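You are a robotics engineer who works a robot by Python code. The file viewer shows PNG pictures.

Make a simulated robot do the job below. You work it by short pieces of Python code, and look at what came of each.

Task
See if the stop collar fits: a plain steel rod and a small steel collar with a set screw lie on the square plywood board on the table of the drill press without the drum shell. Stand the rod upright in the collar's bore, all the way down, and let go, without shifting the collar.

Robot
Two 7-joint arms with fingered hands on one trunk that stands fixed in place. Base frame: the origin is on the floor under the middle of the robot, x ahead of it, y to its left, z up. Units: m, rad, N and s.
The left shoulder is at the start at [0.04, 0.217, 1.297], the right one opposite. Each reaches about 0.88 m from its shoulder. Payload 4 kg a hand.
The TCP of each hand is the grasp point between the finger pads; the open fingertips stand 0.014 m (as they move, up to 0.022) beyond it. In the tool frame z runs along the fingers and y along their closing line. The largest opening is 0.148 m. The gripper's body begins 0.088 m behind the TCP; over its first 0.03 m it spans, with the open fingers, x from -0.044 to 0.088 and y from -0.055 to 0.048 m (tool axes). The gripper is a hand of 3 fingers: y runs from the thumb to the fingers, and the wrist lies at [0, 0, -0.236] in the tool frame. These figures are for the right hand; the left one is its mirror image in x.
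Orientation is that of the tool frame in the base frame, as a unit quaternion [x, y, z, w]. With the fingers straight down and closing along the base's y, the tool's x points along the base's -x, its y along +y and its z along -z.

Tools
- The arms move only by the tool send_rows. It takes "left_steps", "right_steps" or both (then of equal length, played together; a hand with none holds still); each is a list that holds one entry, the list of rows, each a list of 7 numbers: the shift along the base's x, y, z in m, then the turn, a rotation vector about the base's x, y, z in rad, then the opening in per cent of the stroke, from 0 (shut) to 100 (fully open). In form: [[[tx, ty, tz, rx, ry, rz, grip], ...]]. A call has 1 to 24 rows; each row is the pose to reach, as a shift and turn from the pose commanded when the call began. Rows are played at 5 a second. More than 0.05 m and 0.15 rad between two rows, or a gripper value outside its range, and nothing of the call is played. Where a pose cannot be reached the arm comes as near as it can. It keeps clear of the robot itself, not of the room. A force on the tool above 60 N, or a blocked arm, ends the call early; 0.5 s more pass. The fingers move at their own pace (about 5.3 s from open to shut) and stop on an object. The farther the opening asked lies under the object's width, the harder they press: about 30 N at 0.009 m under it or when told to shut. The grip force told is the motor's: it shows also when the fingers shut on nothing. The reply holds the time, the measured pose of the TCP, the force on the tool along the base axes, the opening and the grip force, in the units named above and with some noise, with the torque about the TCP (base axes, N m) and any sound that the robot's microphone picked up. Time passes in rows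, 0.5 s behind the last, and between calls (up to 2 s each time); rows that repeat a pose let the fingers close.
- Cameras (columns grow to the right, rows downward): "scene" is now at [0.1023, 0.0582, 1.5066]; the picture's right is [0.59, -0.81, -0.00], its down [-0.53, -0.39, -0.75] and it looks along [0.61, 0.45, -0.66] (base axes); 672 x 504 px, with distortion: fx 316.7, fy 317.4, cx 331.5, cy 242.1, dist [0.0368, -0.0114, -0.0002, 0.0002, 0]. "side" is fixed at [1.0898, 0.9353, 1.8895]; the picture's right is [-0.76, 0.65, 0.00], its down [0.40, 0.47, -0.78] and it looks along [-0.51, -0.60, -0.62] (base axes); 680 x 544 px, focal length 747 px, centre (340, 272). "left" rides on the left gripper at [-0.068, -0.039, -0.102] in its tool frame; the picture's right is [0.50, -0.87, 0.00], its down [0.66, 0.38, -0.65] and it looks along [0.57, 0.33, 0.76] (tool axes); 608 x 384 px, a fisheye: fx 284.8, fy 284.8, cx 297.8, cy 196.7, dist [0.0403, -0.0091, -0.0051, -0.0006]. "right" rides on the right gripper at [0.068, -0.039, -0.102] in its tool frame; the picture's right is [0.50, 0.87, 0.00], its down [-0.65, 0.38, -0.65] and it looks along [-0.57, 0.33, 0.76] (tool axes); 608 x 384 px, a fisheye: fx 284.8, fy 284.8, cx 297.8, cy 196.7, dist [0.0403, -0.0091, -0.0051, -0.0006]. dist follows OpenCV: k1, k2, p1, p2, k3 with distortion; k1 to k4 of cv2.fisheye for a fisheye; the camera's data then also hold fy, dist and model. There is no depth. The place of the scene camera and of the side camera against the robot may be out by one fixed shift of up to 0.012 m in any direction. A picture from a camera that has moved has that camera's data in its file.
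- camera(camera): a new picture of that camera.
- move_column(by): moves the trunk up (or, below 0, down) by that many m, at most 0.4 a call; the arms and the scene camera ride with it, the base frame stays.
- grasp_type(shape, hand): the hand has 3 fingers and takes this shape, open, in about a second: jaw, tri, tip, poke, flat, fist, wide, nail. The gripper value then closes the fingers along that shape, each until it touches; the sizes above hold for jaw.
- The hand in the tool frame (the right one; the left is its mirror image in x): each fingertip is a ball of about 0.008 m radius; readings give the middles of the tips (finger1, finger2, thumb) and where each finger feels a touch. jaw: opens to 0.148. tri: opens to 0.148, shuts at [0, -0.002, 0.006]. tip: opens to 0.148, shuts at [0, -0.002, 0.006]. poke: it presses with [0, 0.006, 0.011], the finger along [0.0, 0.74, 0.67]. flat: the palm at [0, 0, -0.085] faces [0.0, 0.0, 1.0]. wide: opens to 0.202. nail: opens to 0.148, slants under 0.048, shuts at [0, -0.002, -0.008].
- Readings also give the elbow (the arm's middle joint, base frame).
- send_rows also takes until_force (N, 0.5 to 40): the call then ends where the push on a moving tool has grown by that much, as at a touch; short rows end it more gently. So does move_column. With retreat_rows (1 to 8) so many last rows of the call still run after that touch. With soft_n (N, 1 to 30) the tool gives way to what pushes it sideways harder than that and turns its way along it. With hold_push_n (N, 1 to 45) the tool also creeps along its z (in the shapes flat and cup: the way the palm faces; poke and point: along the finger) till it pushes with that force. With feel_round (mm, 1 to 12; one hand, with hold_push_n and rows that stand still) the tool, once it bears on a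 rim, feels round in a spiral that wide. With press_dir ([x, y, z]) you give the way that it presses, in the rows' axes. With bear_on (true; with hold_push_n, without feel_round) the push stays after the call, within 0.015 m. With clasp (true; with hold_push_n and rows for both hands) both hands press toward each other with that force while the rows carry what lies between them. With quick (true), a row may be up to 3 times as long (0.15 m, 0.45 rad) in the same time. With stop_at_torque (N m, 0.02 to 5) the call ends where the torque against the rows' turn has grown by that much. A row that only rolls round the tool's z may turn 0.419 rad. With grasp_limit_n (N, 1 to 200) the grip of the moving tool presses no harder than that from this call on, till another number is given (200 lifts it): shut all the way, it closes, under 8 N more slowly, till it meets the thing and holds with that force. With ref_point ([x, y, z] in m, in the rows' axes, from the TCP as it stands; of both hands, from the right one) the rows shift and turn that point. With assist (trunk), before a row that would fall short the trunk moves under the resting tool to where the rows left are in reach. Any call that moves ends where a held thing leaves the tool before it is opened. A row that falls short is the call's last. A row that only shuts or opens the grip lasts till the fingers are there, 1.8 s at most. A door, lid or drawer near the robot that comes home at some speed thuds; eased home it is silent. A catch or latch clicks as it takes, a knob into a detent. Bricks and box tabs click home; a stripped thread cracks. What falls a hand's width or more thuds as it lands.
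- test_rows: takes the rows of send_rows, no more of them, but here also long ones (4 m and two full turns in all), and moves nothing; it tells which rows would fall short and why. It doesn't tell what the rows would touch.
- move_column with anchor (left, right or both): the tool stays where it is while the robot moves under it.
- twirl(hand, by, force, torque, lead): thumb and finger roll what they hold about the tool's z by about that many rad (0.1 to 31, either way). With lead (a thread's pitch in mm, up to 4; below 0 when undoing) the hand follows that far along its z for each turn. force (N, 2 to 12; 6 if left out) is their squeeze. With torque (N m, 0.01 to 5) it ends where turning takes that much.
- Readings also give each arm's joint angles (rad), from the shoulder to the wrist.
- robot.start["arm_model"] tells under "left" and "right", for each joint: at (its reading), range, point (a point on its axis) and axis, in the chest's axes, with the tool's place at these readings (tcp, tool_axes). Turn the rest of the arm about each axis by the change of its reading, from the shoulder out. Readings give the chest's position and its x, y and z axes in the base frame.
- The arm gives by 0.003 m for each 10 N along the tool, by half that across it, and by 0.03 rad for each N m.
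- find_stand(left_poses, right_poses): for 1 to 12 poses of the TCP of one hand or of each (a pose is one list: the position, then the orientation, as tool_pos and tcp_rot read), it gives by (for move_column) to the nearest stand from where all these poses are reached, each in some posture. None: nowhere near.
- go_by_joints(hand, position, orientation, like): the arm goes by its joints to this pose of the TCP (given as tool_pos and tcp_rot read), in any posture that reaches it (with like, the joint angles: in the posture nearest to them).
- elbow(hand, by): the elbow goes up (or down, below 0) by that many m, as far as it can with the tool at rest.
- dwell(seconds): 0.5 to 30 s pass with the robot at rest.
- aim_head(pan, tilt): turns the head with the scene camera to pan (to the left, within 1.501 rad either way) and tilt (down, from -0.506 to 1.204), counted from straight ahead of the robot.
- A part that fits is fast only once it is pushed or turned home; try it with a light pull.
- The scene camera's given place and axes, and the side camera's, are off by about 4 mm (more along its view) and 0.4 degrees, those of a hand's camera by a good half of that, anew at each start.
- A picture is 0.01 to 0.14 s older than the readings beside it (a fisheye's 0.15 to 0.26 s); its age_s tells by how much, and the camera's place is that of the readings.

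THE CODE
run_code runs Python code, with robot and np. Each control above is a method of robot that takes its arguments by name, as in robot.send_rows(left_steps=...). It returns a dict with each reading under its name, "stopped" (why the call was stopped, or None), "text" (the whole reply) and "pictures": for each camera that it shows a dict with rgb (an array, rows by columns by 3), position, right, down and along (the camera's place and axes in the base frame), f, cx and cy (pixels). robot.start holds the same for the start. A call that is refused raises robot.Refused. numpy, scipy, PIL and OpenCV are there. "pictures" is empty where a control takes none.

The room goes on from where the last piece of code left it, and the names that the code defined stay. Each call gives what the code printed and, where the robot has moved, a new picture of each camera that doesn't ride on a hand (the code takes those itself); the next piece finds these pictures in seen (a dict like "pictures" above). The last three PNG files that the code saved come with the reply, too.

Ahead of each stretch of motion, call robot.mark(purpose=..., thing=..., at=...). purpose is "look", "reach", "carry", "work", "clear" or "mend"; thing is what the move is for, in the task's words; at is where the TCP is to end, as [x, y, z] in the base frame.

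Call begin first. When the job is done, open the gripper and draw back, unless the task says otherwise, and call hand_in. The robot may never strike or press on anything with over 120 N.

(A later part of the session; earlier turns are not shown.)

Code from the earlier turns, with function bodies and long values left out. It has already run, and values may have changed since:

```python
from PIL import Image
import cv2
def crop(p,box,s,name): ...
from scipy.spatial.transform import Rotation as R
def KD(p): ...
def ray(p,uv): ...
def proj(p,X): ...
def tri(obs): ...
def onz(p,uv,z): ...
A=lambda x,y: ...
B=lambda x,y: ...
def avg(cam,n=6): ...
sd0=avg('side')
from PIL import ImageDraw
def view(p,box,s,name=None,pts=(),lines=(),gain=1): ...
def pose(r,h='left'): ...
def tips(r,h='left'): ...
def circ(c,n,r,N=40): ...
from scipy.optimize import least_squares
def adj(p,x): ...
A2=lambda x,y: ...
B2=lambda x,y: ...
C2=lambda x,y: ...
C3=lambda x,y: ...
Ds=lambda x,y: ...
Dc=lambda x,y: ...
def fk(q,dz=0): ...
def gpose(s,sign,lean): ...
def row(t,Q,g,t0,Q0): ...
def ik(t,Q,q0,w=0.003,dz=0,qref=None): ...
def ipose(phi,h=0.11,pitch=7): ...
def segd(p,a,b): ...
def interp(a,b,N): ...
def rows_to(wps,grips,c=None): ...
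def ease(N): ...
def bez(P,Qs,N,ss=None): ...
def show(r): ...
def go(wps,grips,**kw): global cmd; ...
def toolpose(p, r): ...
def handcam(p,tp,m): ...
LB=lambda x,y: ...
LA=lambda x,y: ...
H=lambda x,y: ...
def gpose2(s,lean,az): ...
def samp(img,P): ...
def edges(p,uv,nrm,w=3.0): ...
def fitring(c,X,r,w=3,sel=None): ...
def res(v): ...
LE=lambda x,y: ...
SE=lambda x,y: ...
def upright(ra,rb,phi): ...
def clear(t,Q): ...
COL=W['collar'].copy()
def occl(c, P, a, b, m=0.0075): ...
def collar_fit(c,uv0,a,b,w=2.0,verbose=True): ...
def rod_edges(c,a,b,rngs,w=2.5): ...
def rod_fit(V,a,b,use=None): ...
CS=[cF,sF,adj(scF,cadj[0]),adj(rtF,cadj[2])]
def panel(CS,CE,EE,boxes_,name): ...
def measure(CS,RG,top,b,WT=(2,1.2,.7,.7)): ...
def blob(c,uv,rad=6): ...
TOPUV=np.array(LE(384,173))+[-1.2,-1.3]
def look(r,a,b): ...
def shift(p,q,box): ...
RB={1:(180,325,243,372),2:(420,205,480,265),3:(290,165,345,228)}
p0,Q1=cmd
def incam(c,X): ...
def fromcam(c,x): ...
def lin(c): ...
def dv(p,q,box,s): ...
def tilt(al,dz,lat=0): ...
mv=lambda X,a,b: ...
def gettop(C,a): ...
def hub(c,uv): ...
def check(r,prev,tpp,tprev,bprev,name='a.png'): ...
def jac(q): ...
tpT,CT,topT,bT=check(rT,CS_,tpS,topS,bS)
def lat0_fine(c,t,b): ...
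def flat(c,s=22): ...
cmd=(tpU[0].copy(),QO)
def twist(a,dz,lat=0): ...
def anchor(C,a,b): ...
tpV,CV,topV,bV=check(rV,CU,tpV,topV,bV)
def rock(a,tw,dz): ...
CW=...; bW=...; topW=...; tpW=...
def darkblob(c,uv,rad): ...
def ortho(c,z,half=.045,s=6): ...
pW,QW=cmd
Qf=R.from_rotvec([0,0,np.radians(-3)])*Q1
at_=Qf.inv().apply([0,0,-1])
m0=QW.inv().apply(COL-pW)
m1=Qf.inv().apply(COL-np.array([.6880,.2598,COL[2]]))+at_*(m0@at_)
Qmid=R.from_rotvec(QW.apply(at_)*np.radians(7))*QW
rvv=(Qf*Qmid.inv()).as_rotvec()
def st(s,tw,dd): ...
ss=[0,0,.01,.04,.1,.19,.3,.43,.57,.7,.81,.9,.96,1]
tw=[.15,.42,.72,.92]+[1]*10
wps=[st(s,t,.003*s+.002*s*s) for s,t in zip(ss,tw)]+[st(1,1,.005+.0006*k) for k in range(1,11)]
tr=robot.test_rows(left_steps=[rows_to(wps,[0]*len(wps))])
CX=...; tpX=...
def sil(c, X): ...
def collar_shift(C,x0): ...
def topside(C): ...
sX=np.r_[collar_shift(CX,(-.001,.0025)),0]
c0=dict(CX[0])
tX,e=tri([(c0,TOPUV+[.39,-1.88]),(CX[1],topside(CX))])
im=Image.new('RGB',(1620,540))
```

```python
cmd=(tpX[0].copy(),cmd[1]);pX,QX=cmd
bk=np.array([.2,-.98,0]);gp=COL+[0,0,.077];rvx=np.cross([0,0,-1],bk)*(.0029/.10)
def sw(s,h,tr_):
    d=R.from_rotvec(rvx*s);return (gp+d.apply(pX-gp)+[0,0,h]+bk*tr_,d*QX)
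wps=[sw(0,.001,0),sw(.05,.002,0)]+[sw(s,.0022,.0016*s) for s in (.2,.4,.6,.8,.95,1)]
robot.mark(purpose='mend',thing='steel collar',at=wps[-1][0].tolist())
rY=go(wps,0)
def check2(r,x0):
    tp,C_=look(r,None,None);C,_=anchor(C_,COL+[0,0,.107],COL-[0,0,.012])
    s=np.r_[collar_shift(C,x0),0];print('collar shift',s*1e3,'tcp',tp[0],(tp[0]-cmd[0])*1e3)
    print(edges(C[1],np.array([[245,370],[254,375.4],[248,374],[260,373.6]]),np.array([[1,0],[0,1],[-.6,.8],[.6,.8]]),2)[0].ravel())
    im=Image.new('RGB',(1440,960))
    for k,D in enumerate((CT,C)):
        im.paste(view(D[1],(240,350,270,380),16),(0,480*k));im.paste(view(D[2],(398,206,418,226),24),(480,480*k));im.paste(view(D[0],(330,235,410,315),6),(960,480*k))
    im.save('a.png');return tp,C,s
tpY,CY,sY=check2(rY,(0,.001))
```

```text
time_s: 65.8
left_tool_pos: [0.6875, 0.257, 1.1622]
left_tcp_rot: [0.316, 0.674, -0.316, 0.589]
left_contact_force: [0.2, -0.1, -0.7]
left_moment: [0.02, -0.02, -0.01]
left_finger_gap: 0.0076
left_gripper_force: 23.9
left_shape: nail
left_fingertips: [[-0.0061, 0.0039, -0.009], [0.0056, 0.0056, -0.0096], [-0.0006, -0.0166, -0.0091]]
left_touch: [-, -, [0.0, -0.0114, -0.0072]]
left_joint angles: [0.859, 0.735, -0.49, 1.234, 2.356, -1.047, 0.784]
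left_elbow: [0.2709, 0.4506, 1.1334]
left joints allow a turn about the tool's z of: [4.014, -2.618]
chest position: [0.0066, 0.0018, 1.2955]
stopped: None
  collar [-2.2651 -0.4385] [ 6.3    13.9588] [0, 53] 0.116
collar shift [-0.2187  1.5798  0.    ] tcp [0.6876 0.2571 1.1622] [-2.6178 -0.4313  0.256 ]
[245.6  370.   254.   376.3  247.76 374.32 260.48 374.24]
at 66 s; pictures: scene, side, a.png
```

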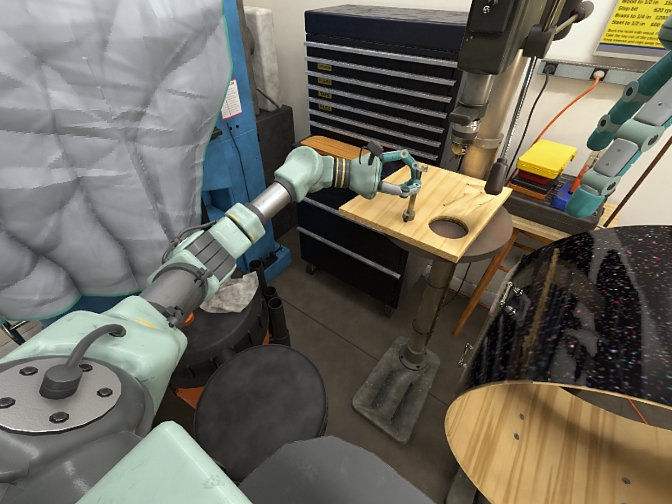

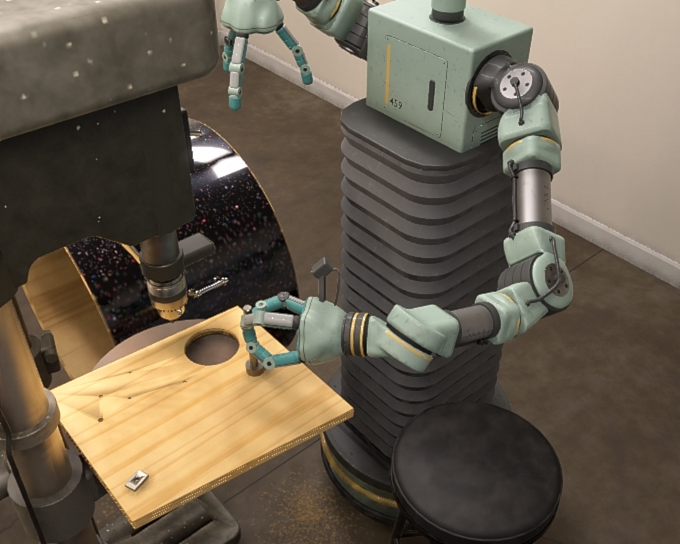

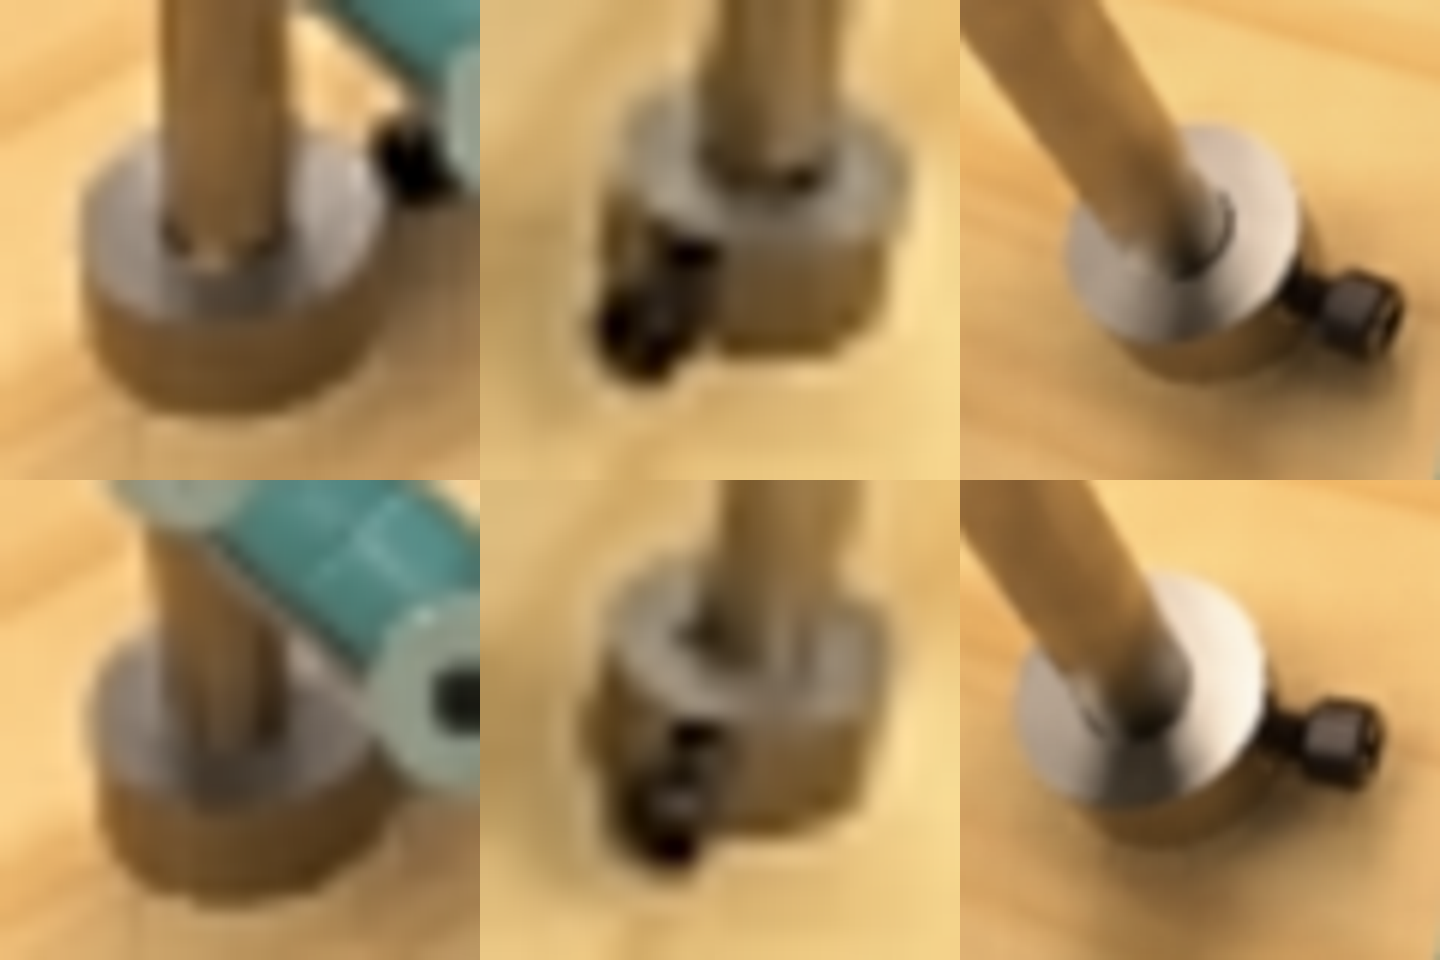

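```python
cmd=(tpY[0].copy(),cmd[1]);pY,QY=cmd
def sw2(top_,end_,h):
    top_=np.r_[top_,0]*1e-3;end_=np.r_[end_,0]*1e-3
    d=R.from_rotvec(np.cross([0,0,-1],end_-top_)/.085);return (gp+d.apply(pY-gp)+top_+[0,0,h],d*QY)
T1=np.array([1.2,1.0]);E1=np.array([.5,-1.4])
wps=[sw2(T1*s,E1*s,0) for s in (.2,.5,.8,1)]+[sw2(T1+[0,.6*min(1,k/3)],E1+[0,1.2*min(1,k/3)],-.0005*k) for k in range(1,15)]
robot.mark(purpose='carry',thing='plain steel rod',at=(pY+[.0012,.0016,-.003]).tolist())
rZ=go(wps,0,until_force=4)
tpZ,CZ,sZ=check2(rZ,(0,.0005))
c0=dict(CZ[0]);c0['position']=c0['position']+sZ
tZ,e=tri([(c0,TOPUV+shift(CS[0],CZ[0],(258,128,300,162))),(CZ[1],topside(CZ))]);print('top',(tZ-COL)*1e3,e)
view(CZ[1],(225,286,285,382),10,'b.png',pts=[tZ,COL])
```

```text
time_s: 69.0
left_tool_pos: [0.6892, 0.2604, 1.1595]
left_tcp_rot: [0.307, 0.671, -0.325, 0.592]
left_contact_force: [-0.6, 0.4, 0.0]
left_moment: [-0.01, 0.04, -0.02]
left_finger_gap: 0.0076
left_gripper_force: 23.9
left_shape: nail
left_fingertips: [[-0.0061, 0.0039, -0.009], [0.0056, 0.0056, -0.0096], [-0.0006, -0.0166, -0.0091]]
left_touch: [-, -, [0.001, -0.0118, -0.0067]]
left_joint angles: [0.85, 0.724, -0.476, 1.211, 2.382, -1.058, 0.773]
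left_elbow: [0.2674, 0.4472, 1.1317]
left joints allow a turn about the tool's z of: [4.014, -2.443]
chest position: [0.0064, 0.0016, 1.2955]
stopped in row 14 (left hand): the force on the tool changed by as much as was asked; the commanded pose now lies on the row's line, as far along as the tool got
stopped: stopped in row 14 (left hand): the force on the tool changed by as much as was asked; the commanded pose now lies on the row's line, as far along as the tool got
  collar [-1.3655 -0.0147] [ 6.3    13.9073] [0, 52] 0.068
collar shift [-0.2621 -0.1514  0.    ] tcp [0.6894 0.26   1.1598] [0.5881 1.3126 4.5179]
[245.3  370.   254.   375.5  247.88 374.16 260.06 373.68]
top [  0.5772   1.8603 106.3167] [0.0006, 0.0006]
at 69 s; pictures: scene, side, a.png, b.png
```

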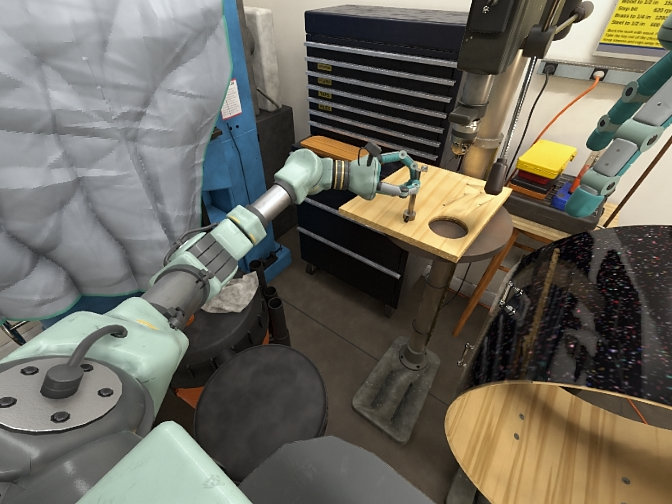

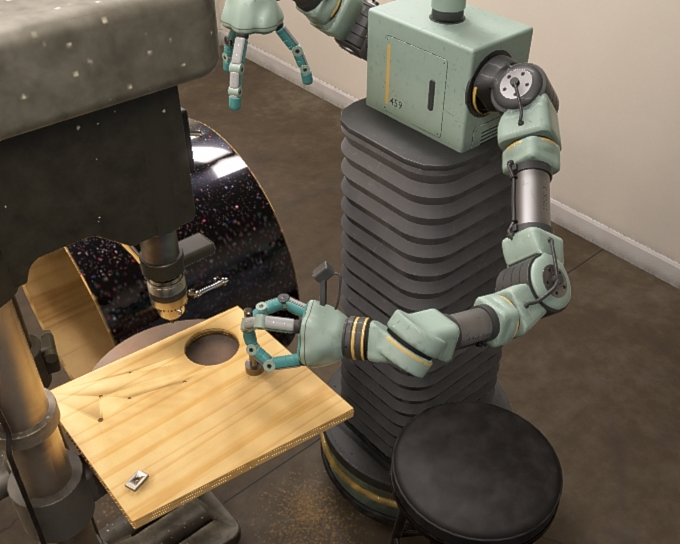

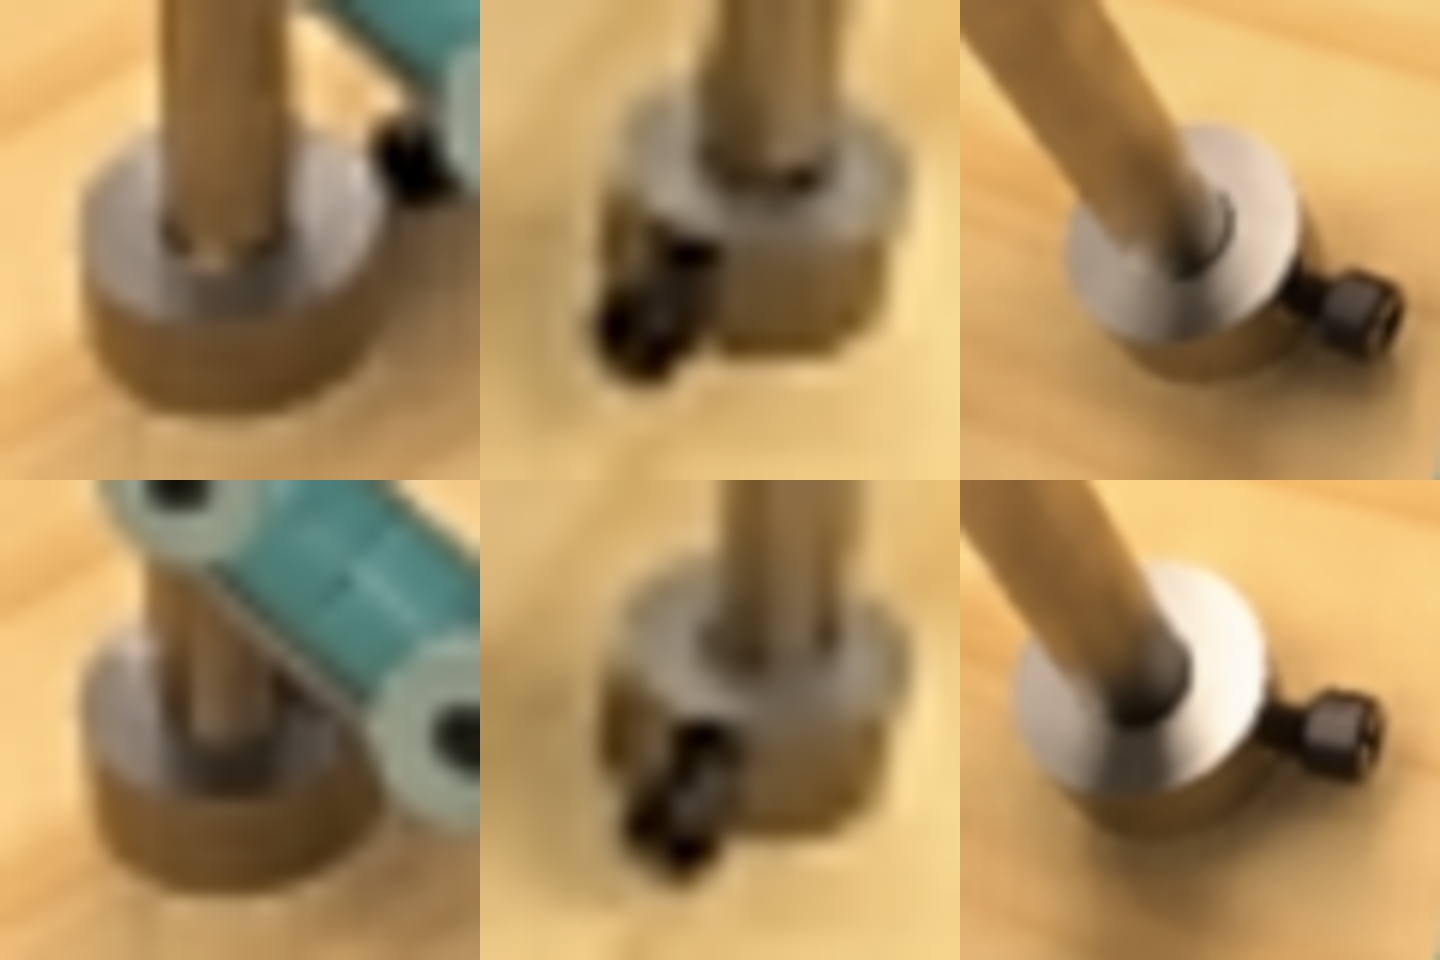

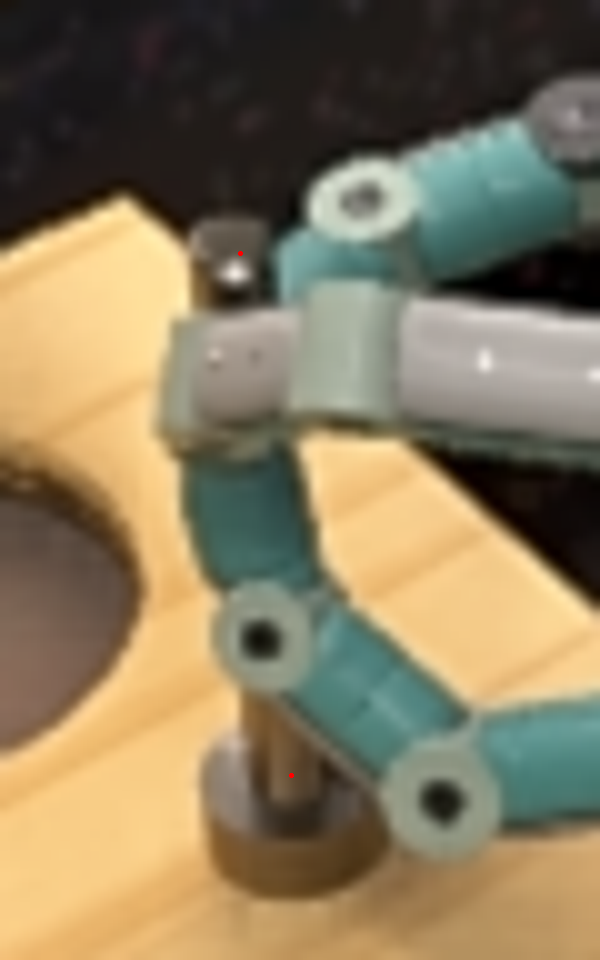

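```python
cmd=(tpZ[0].copy(),cmd[1]);pZ,QZ=cmd
zb=-QZ.apply([0,0,1]);zb[2]=0;zb/=np.linalg.norm(zb)
pend=pZ+zb*.09+[-.04,0,.05]
robot.mark(purpose='clear',thing='plain steel rod',at=pend.tolist())
r1=go([cmd],30)
P=[avg(k,4) for k in ('left','side')]
im=Image.new('RGB',(1500,960));im.paste(view(P[0],(150,100,450,340),3),(0,0));im.paste(view(P[1],(225,286,285,382),10),(900,0));im.save('a.png')
```

```text
time_s: 70.4
left_tool_pos: [0.689, 0.2605, 1.1595]
left_tcp_rot: [0.307, 0.671, -0.325, 0.592]
left_contact_force: [-0.7, 0.9, -0.3]
left_mean force: [0.04, 0.05, 0.39]
left_moment: [-0.01, 0.0, 0.01]
left_finger_gap: 0.0468
left_gripper_force: 0.1
left_shape: nail
left_fingertips: [[-0.0261, 0.0145, -0.0076], [0.0266, 0.0149, -0.008], [0.0004, -0.03, -0.0089]]
left_joint angles: [0.85, 0.724, -0.476, 1.213, 2.382, -1.058, 0.773]
left_elbow: [0.2674, 0.4472, 1.1317]
left joints allow a turn about the tool's z of: [4.014, -2.443]
chest position: [0.0064, 0.0016, 1.2955]
stopped: None
at 70 s; pictures: scene, side, a.png
```

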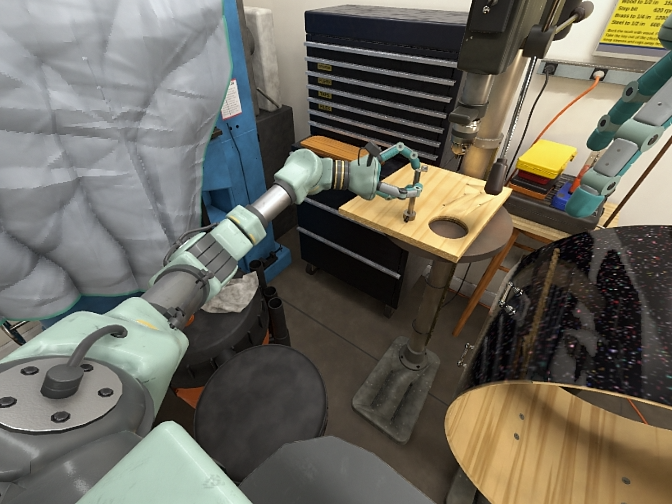

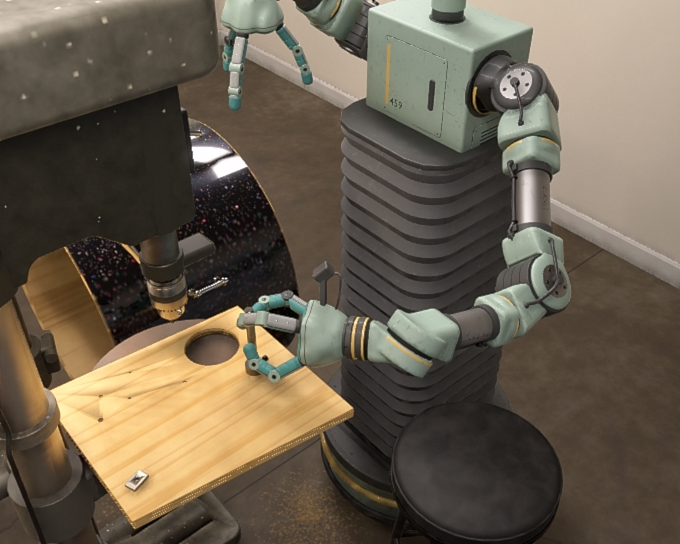

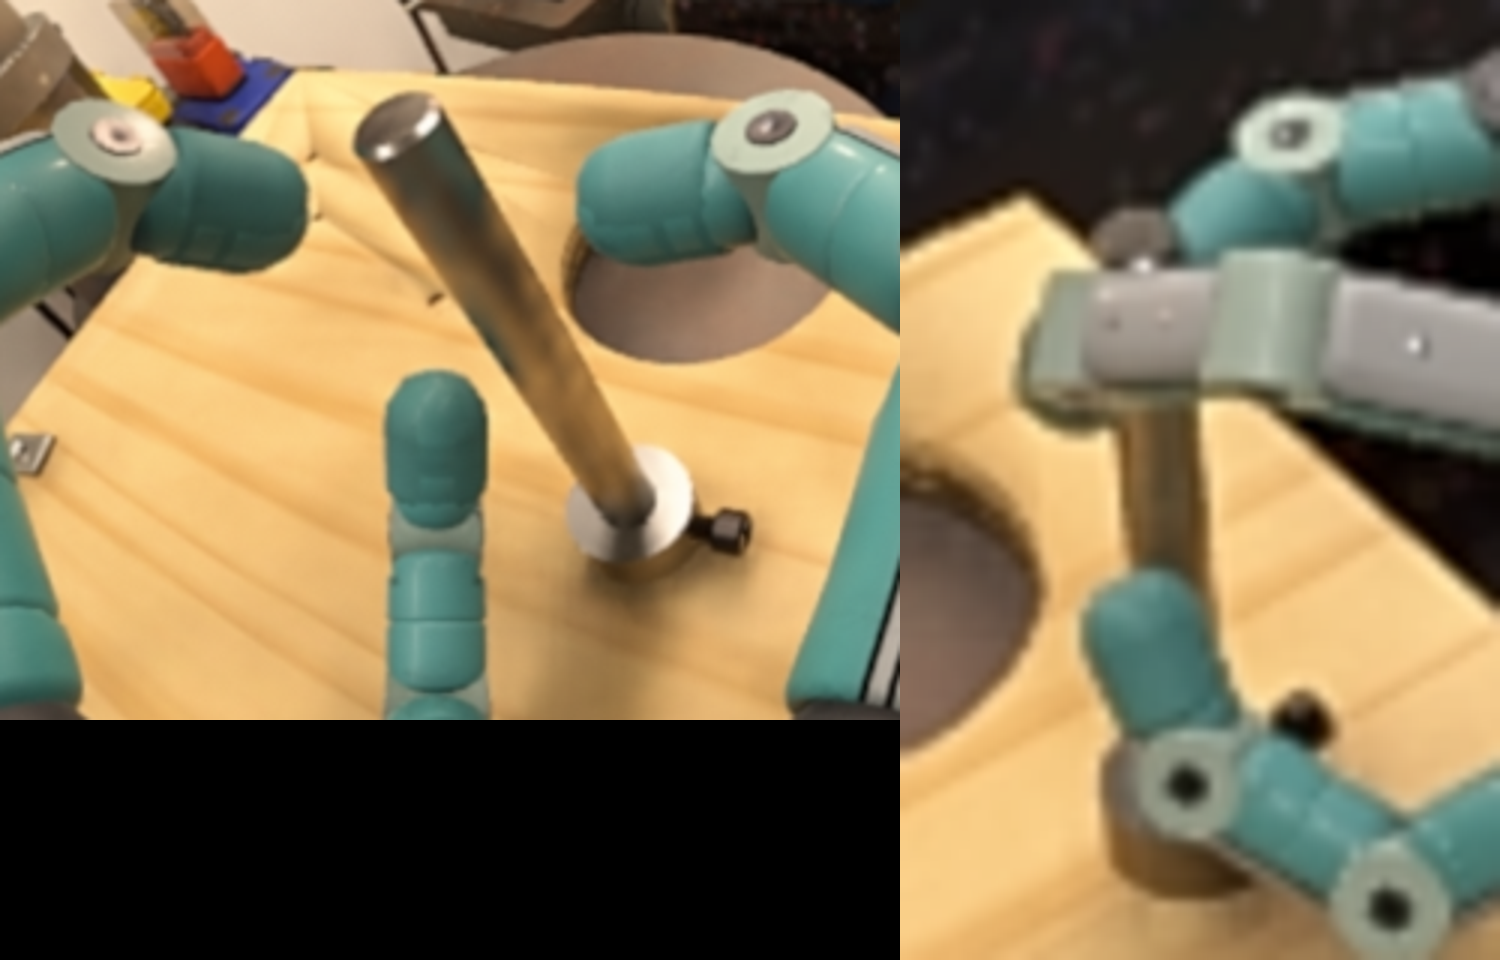

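```python
pend=pZ+zb*.11+[-.05,0,.06]
robot.mark(purpose='clear',thing='plain steel rod',at=pend.tolist())
wps=bez([pZ,pZ+zb*.05,pZ+zb*.09+[-.005,0,.02],pend],[QZ,QZ],22)
gr=[30 if np.linalg.norm(t-pZ)<.025 else 100 for t,_ in wps]
tr=robot.test_rows(left_steps=[rows_to(wps,gr)]);print(tr['text'].split('\n')[0])
if 'every row' in tr['text']:
    r2=go(wps,gr)
    tp2,C2_=look(r2,None,None)
    CF=[C2_[0]]
    for i in (1,2,3):
        s=shift(CS[i],C2_[i],RB[i]);uv=np.array([(RB[i][0]+RB[i][2])/2,(RB[i][1]+RB[i][3])/2]);c=dict(C2_[i]);c['position']=c['position']+onz(CS[i],uv,1.069)-onz(c,uv+s,1.069);CF.append(c)
    print('collar shift mm',collar_shift(CF,(0,0))*1e3)
    T_=COL+[0,0,.106]
    im=Image.new('RGB',(1500,900));im.paste(view(sd0,(230,295,280,385),10),(0,0));im.paste(view(CF[1],(230,295,280,385),10,pts=[T_,COL]),(500,0));im.paste(view(CF[2],(392,153,433,228),12,pts=[T_,COL]),(1000,0));im.save('a.png')
    view(CF[0],(0,0,608,384),2,'b.png',pts=[T_,COL])
```

```text
every row is in reach
time_s: 75.2
left_tool_pos: [0.5747, 0.3472, 1.2203]
left_tcp_rot: [0.308, 0.67, -0.326, 0.591]
left_contact_force: [0.3, 0.3, -0.2]
left_moment: [0.02, 0.0, 0.01]
left_finger_gap: 0.1478
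left_gripper_force: 0.0
left_shape: nail
left_fingertips: [[-0.0714, 0.0414, 0.0058], [0.0703, 0.0413, 0.0057], [-0.0004, -0.0826, 0.006]]
left_joint angles: [0.585, 1.091, -0.267, 1.552, 2.602, -1.066, 0.864]
left_elbow: [0.1588, 0.5391, 1.167]
left joints allow a turn about the tool's z of: [5.061, -2.269]
chest position: [0.0052, 0.0018, 1.296]
stopped: None
collar shift mm [-0.0654 -0.2181]
at 75 s; pictures: scene, side, a.png, b.png
```

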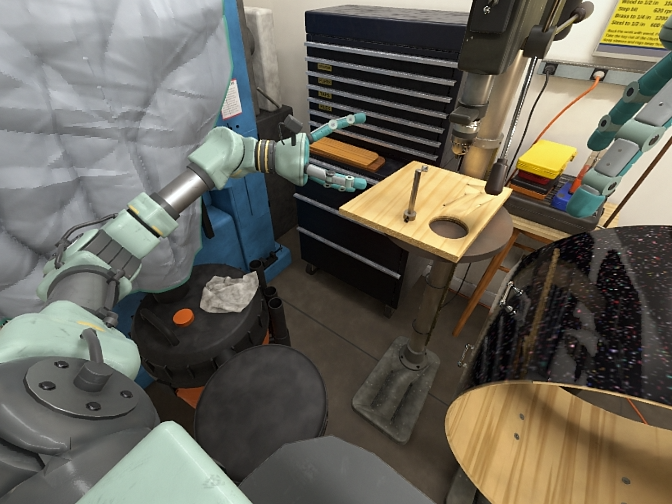

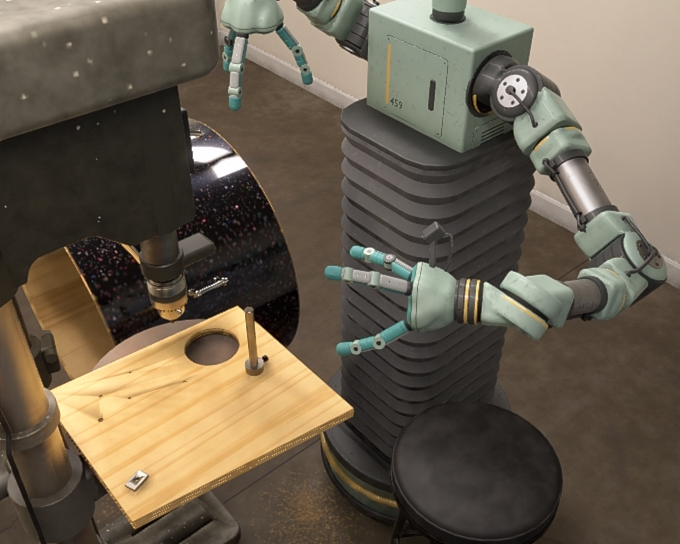

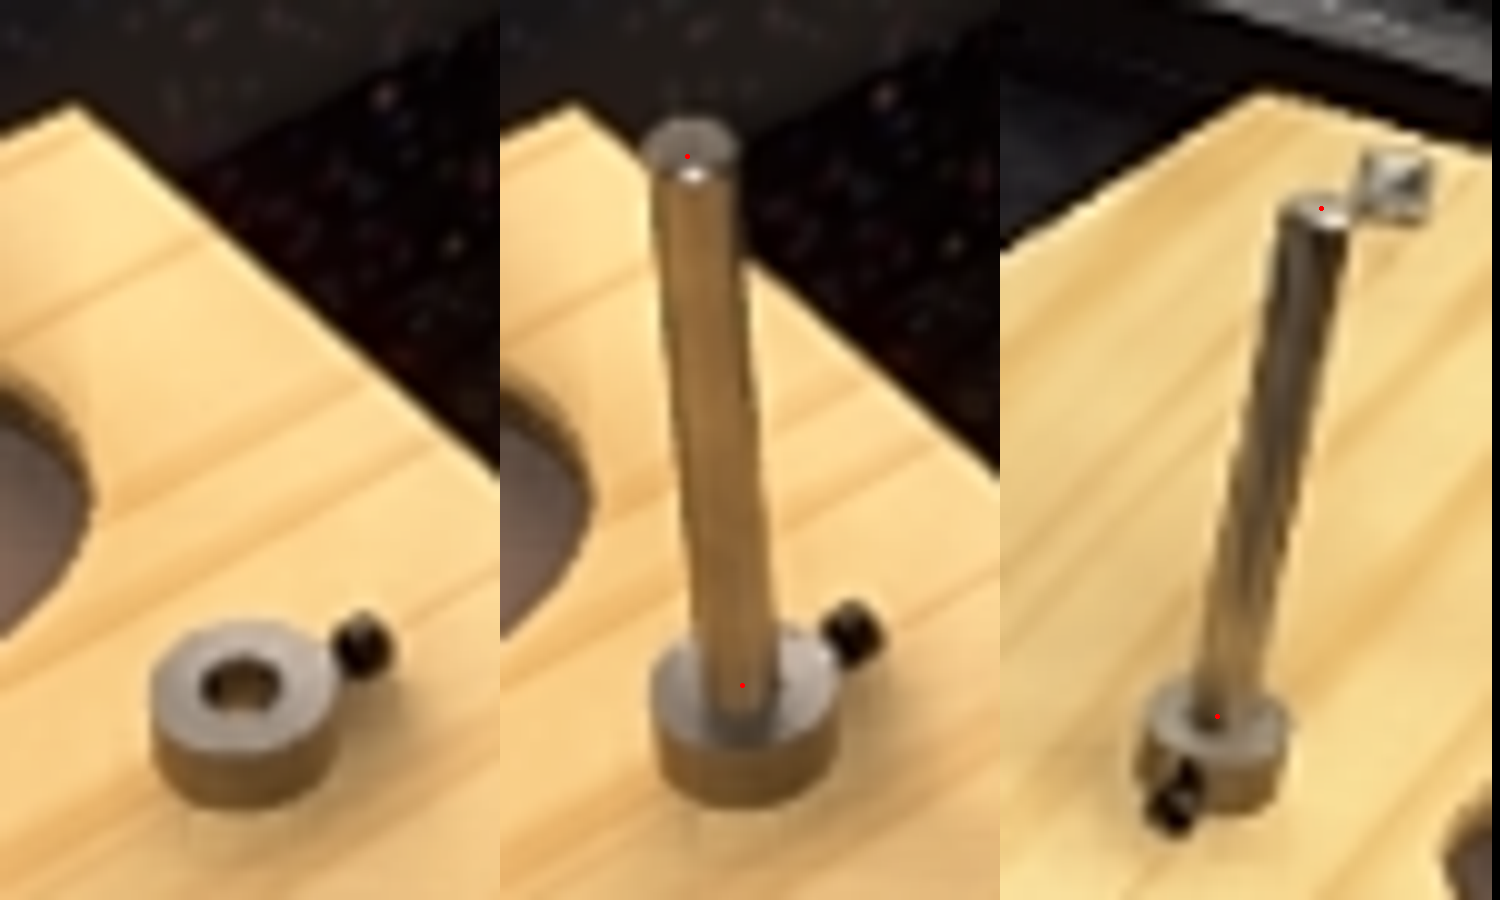

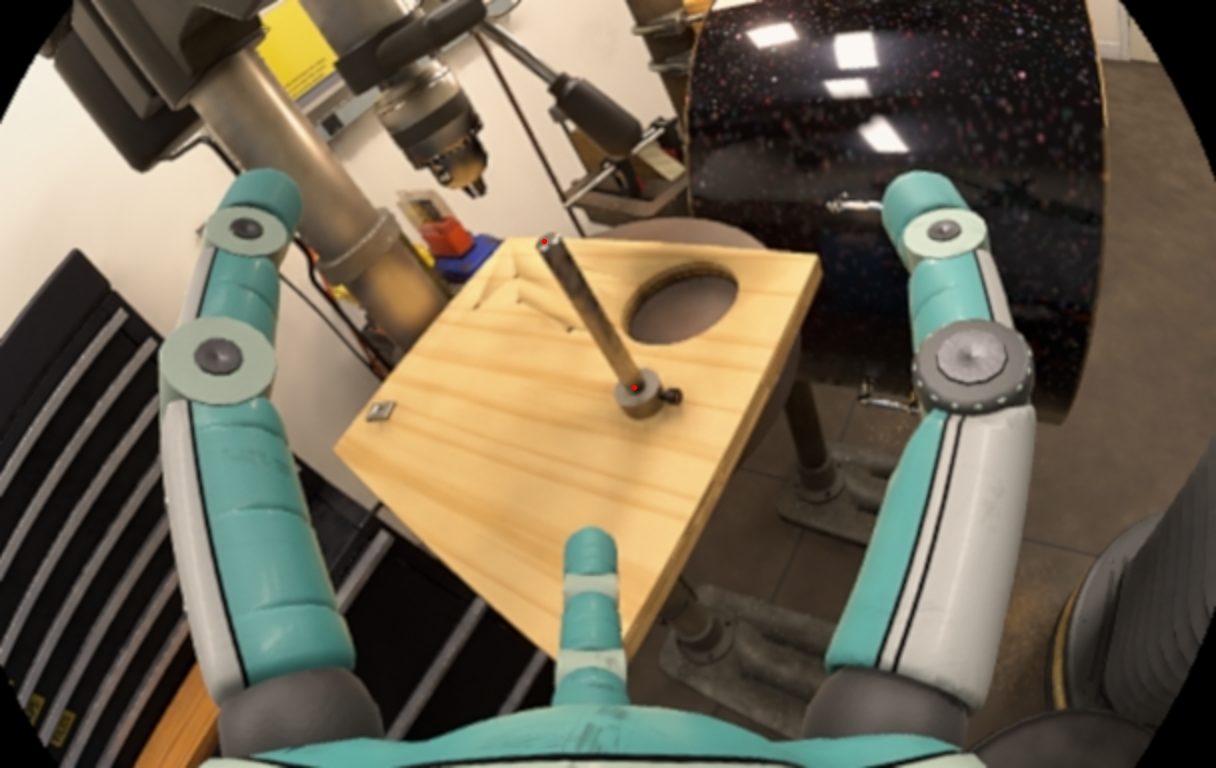

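Request:
hand_in()

```text
Handed in.
```

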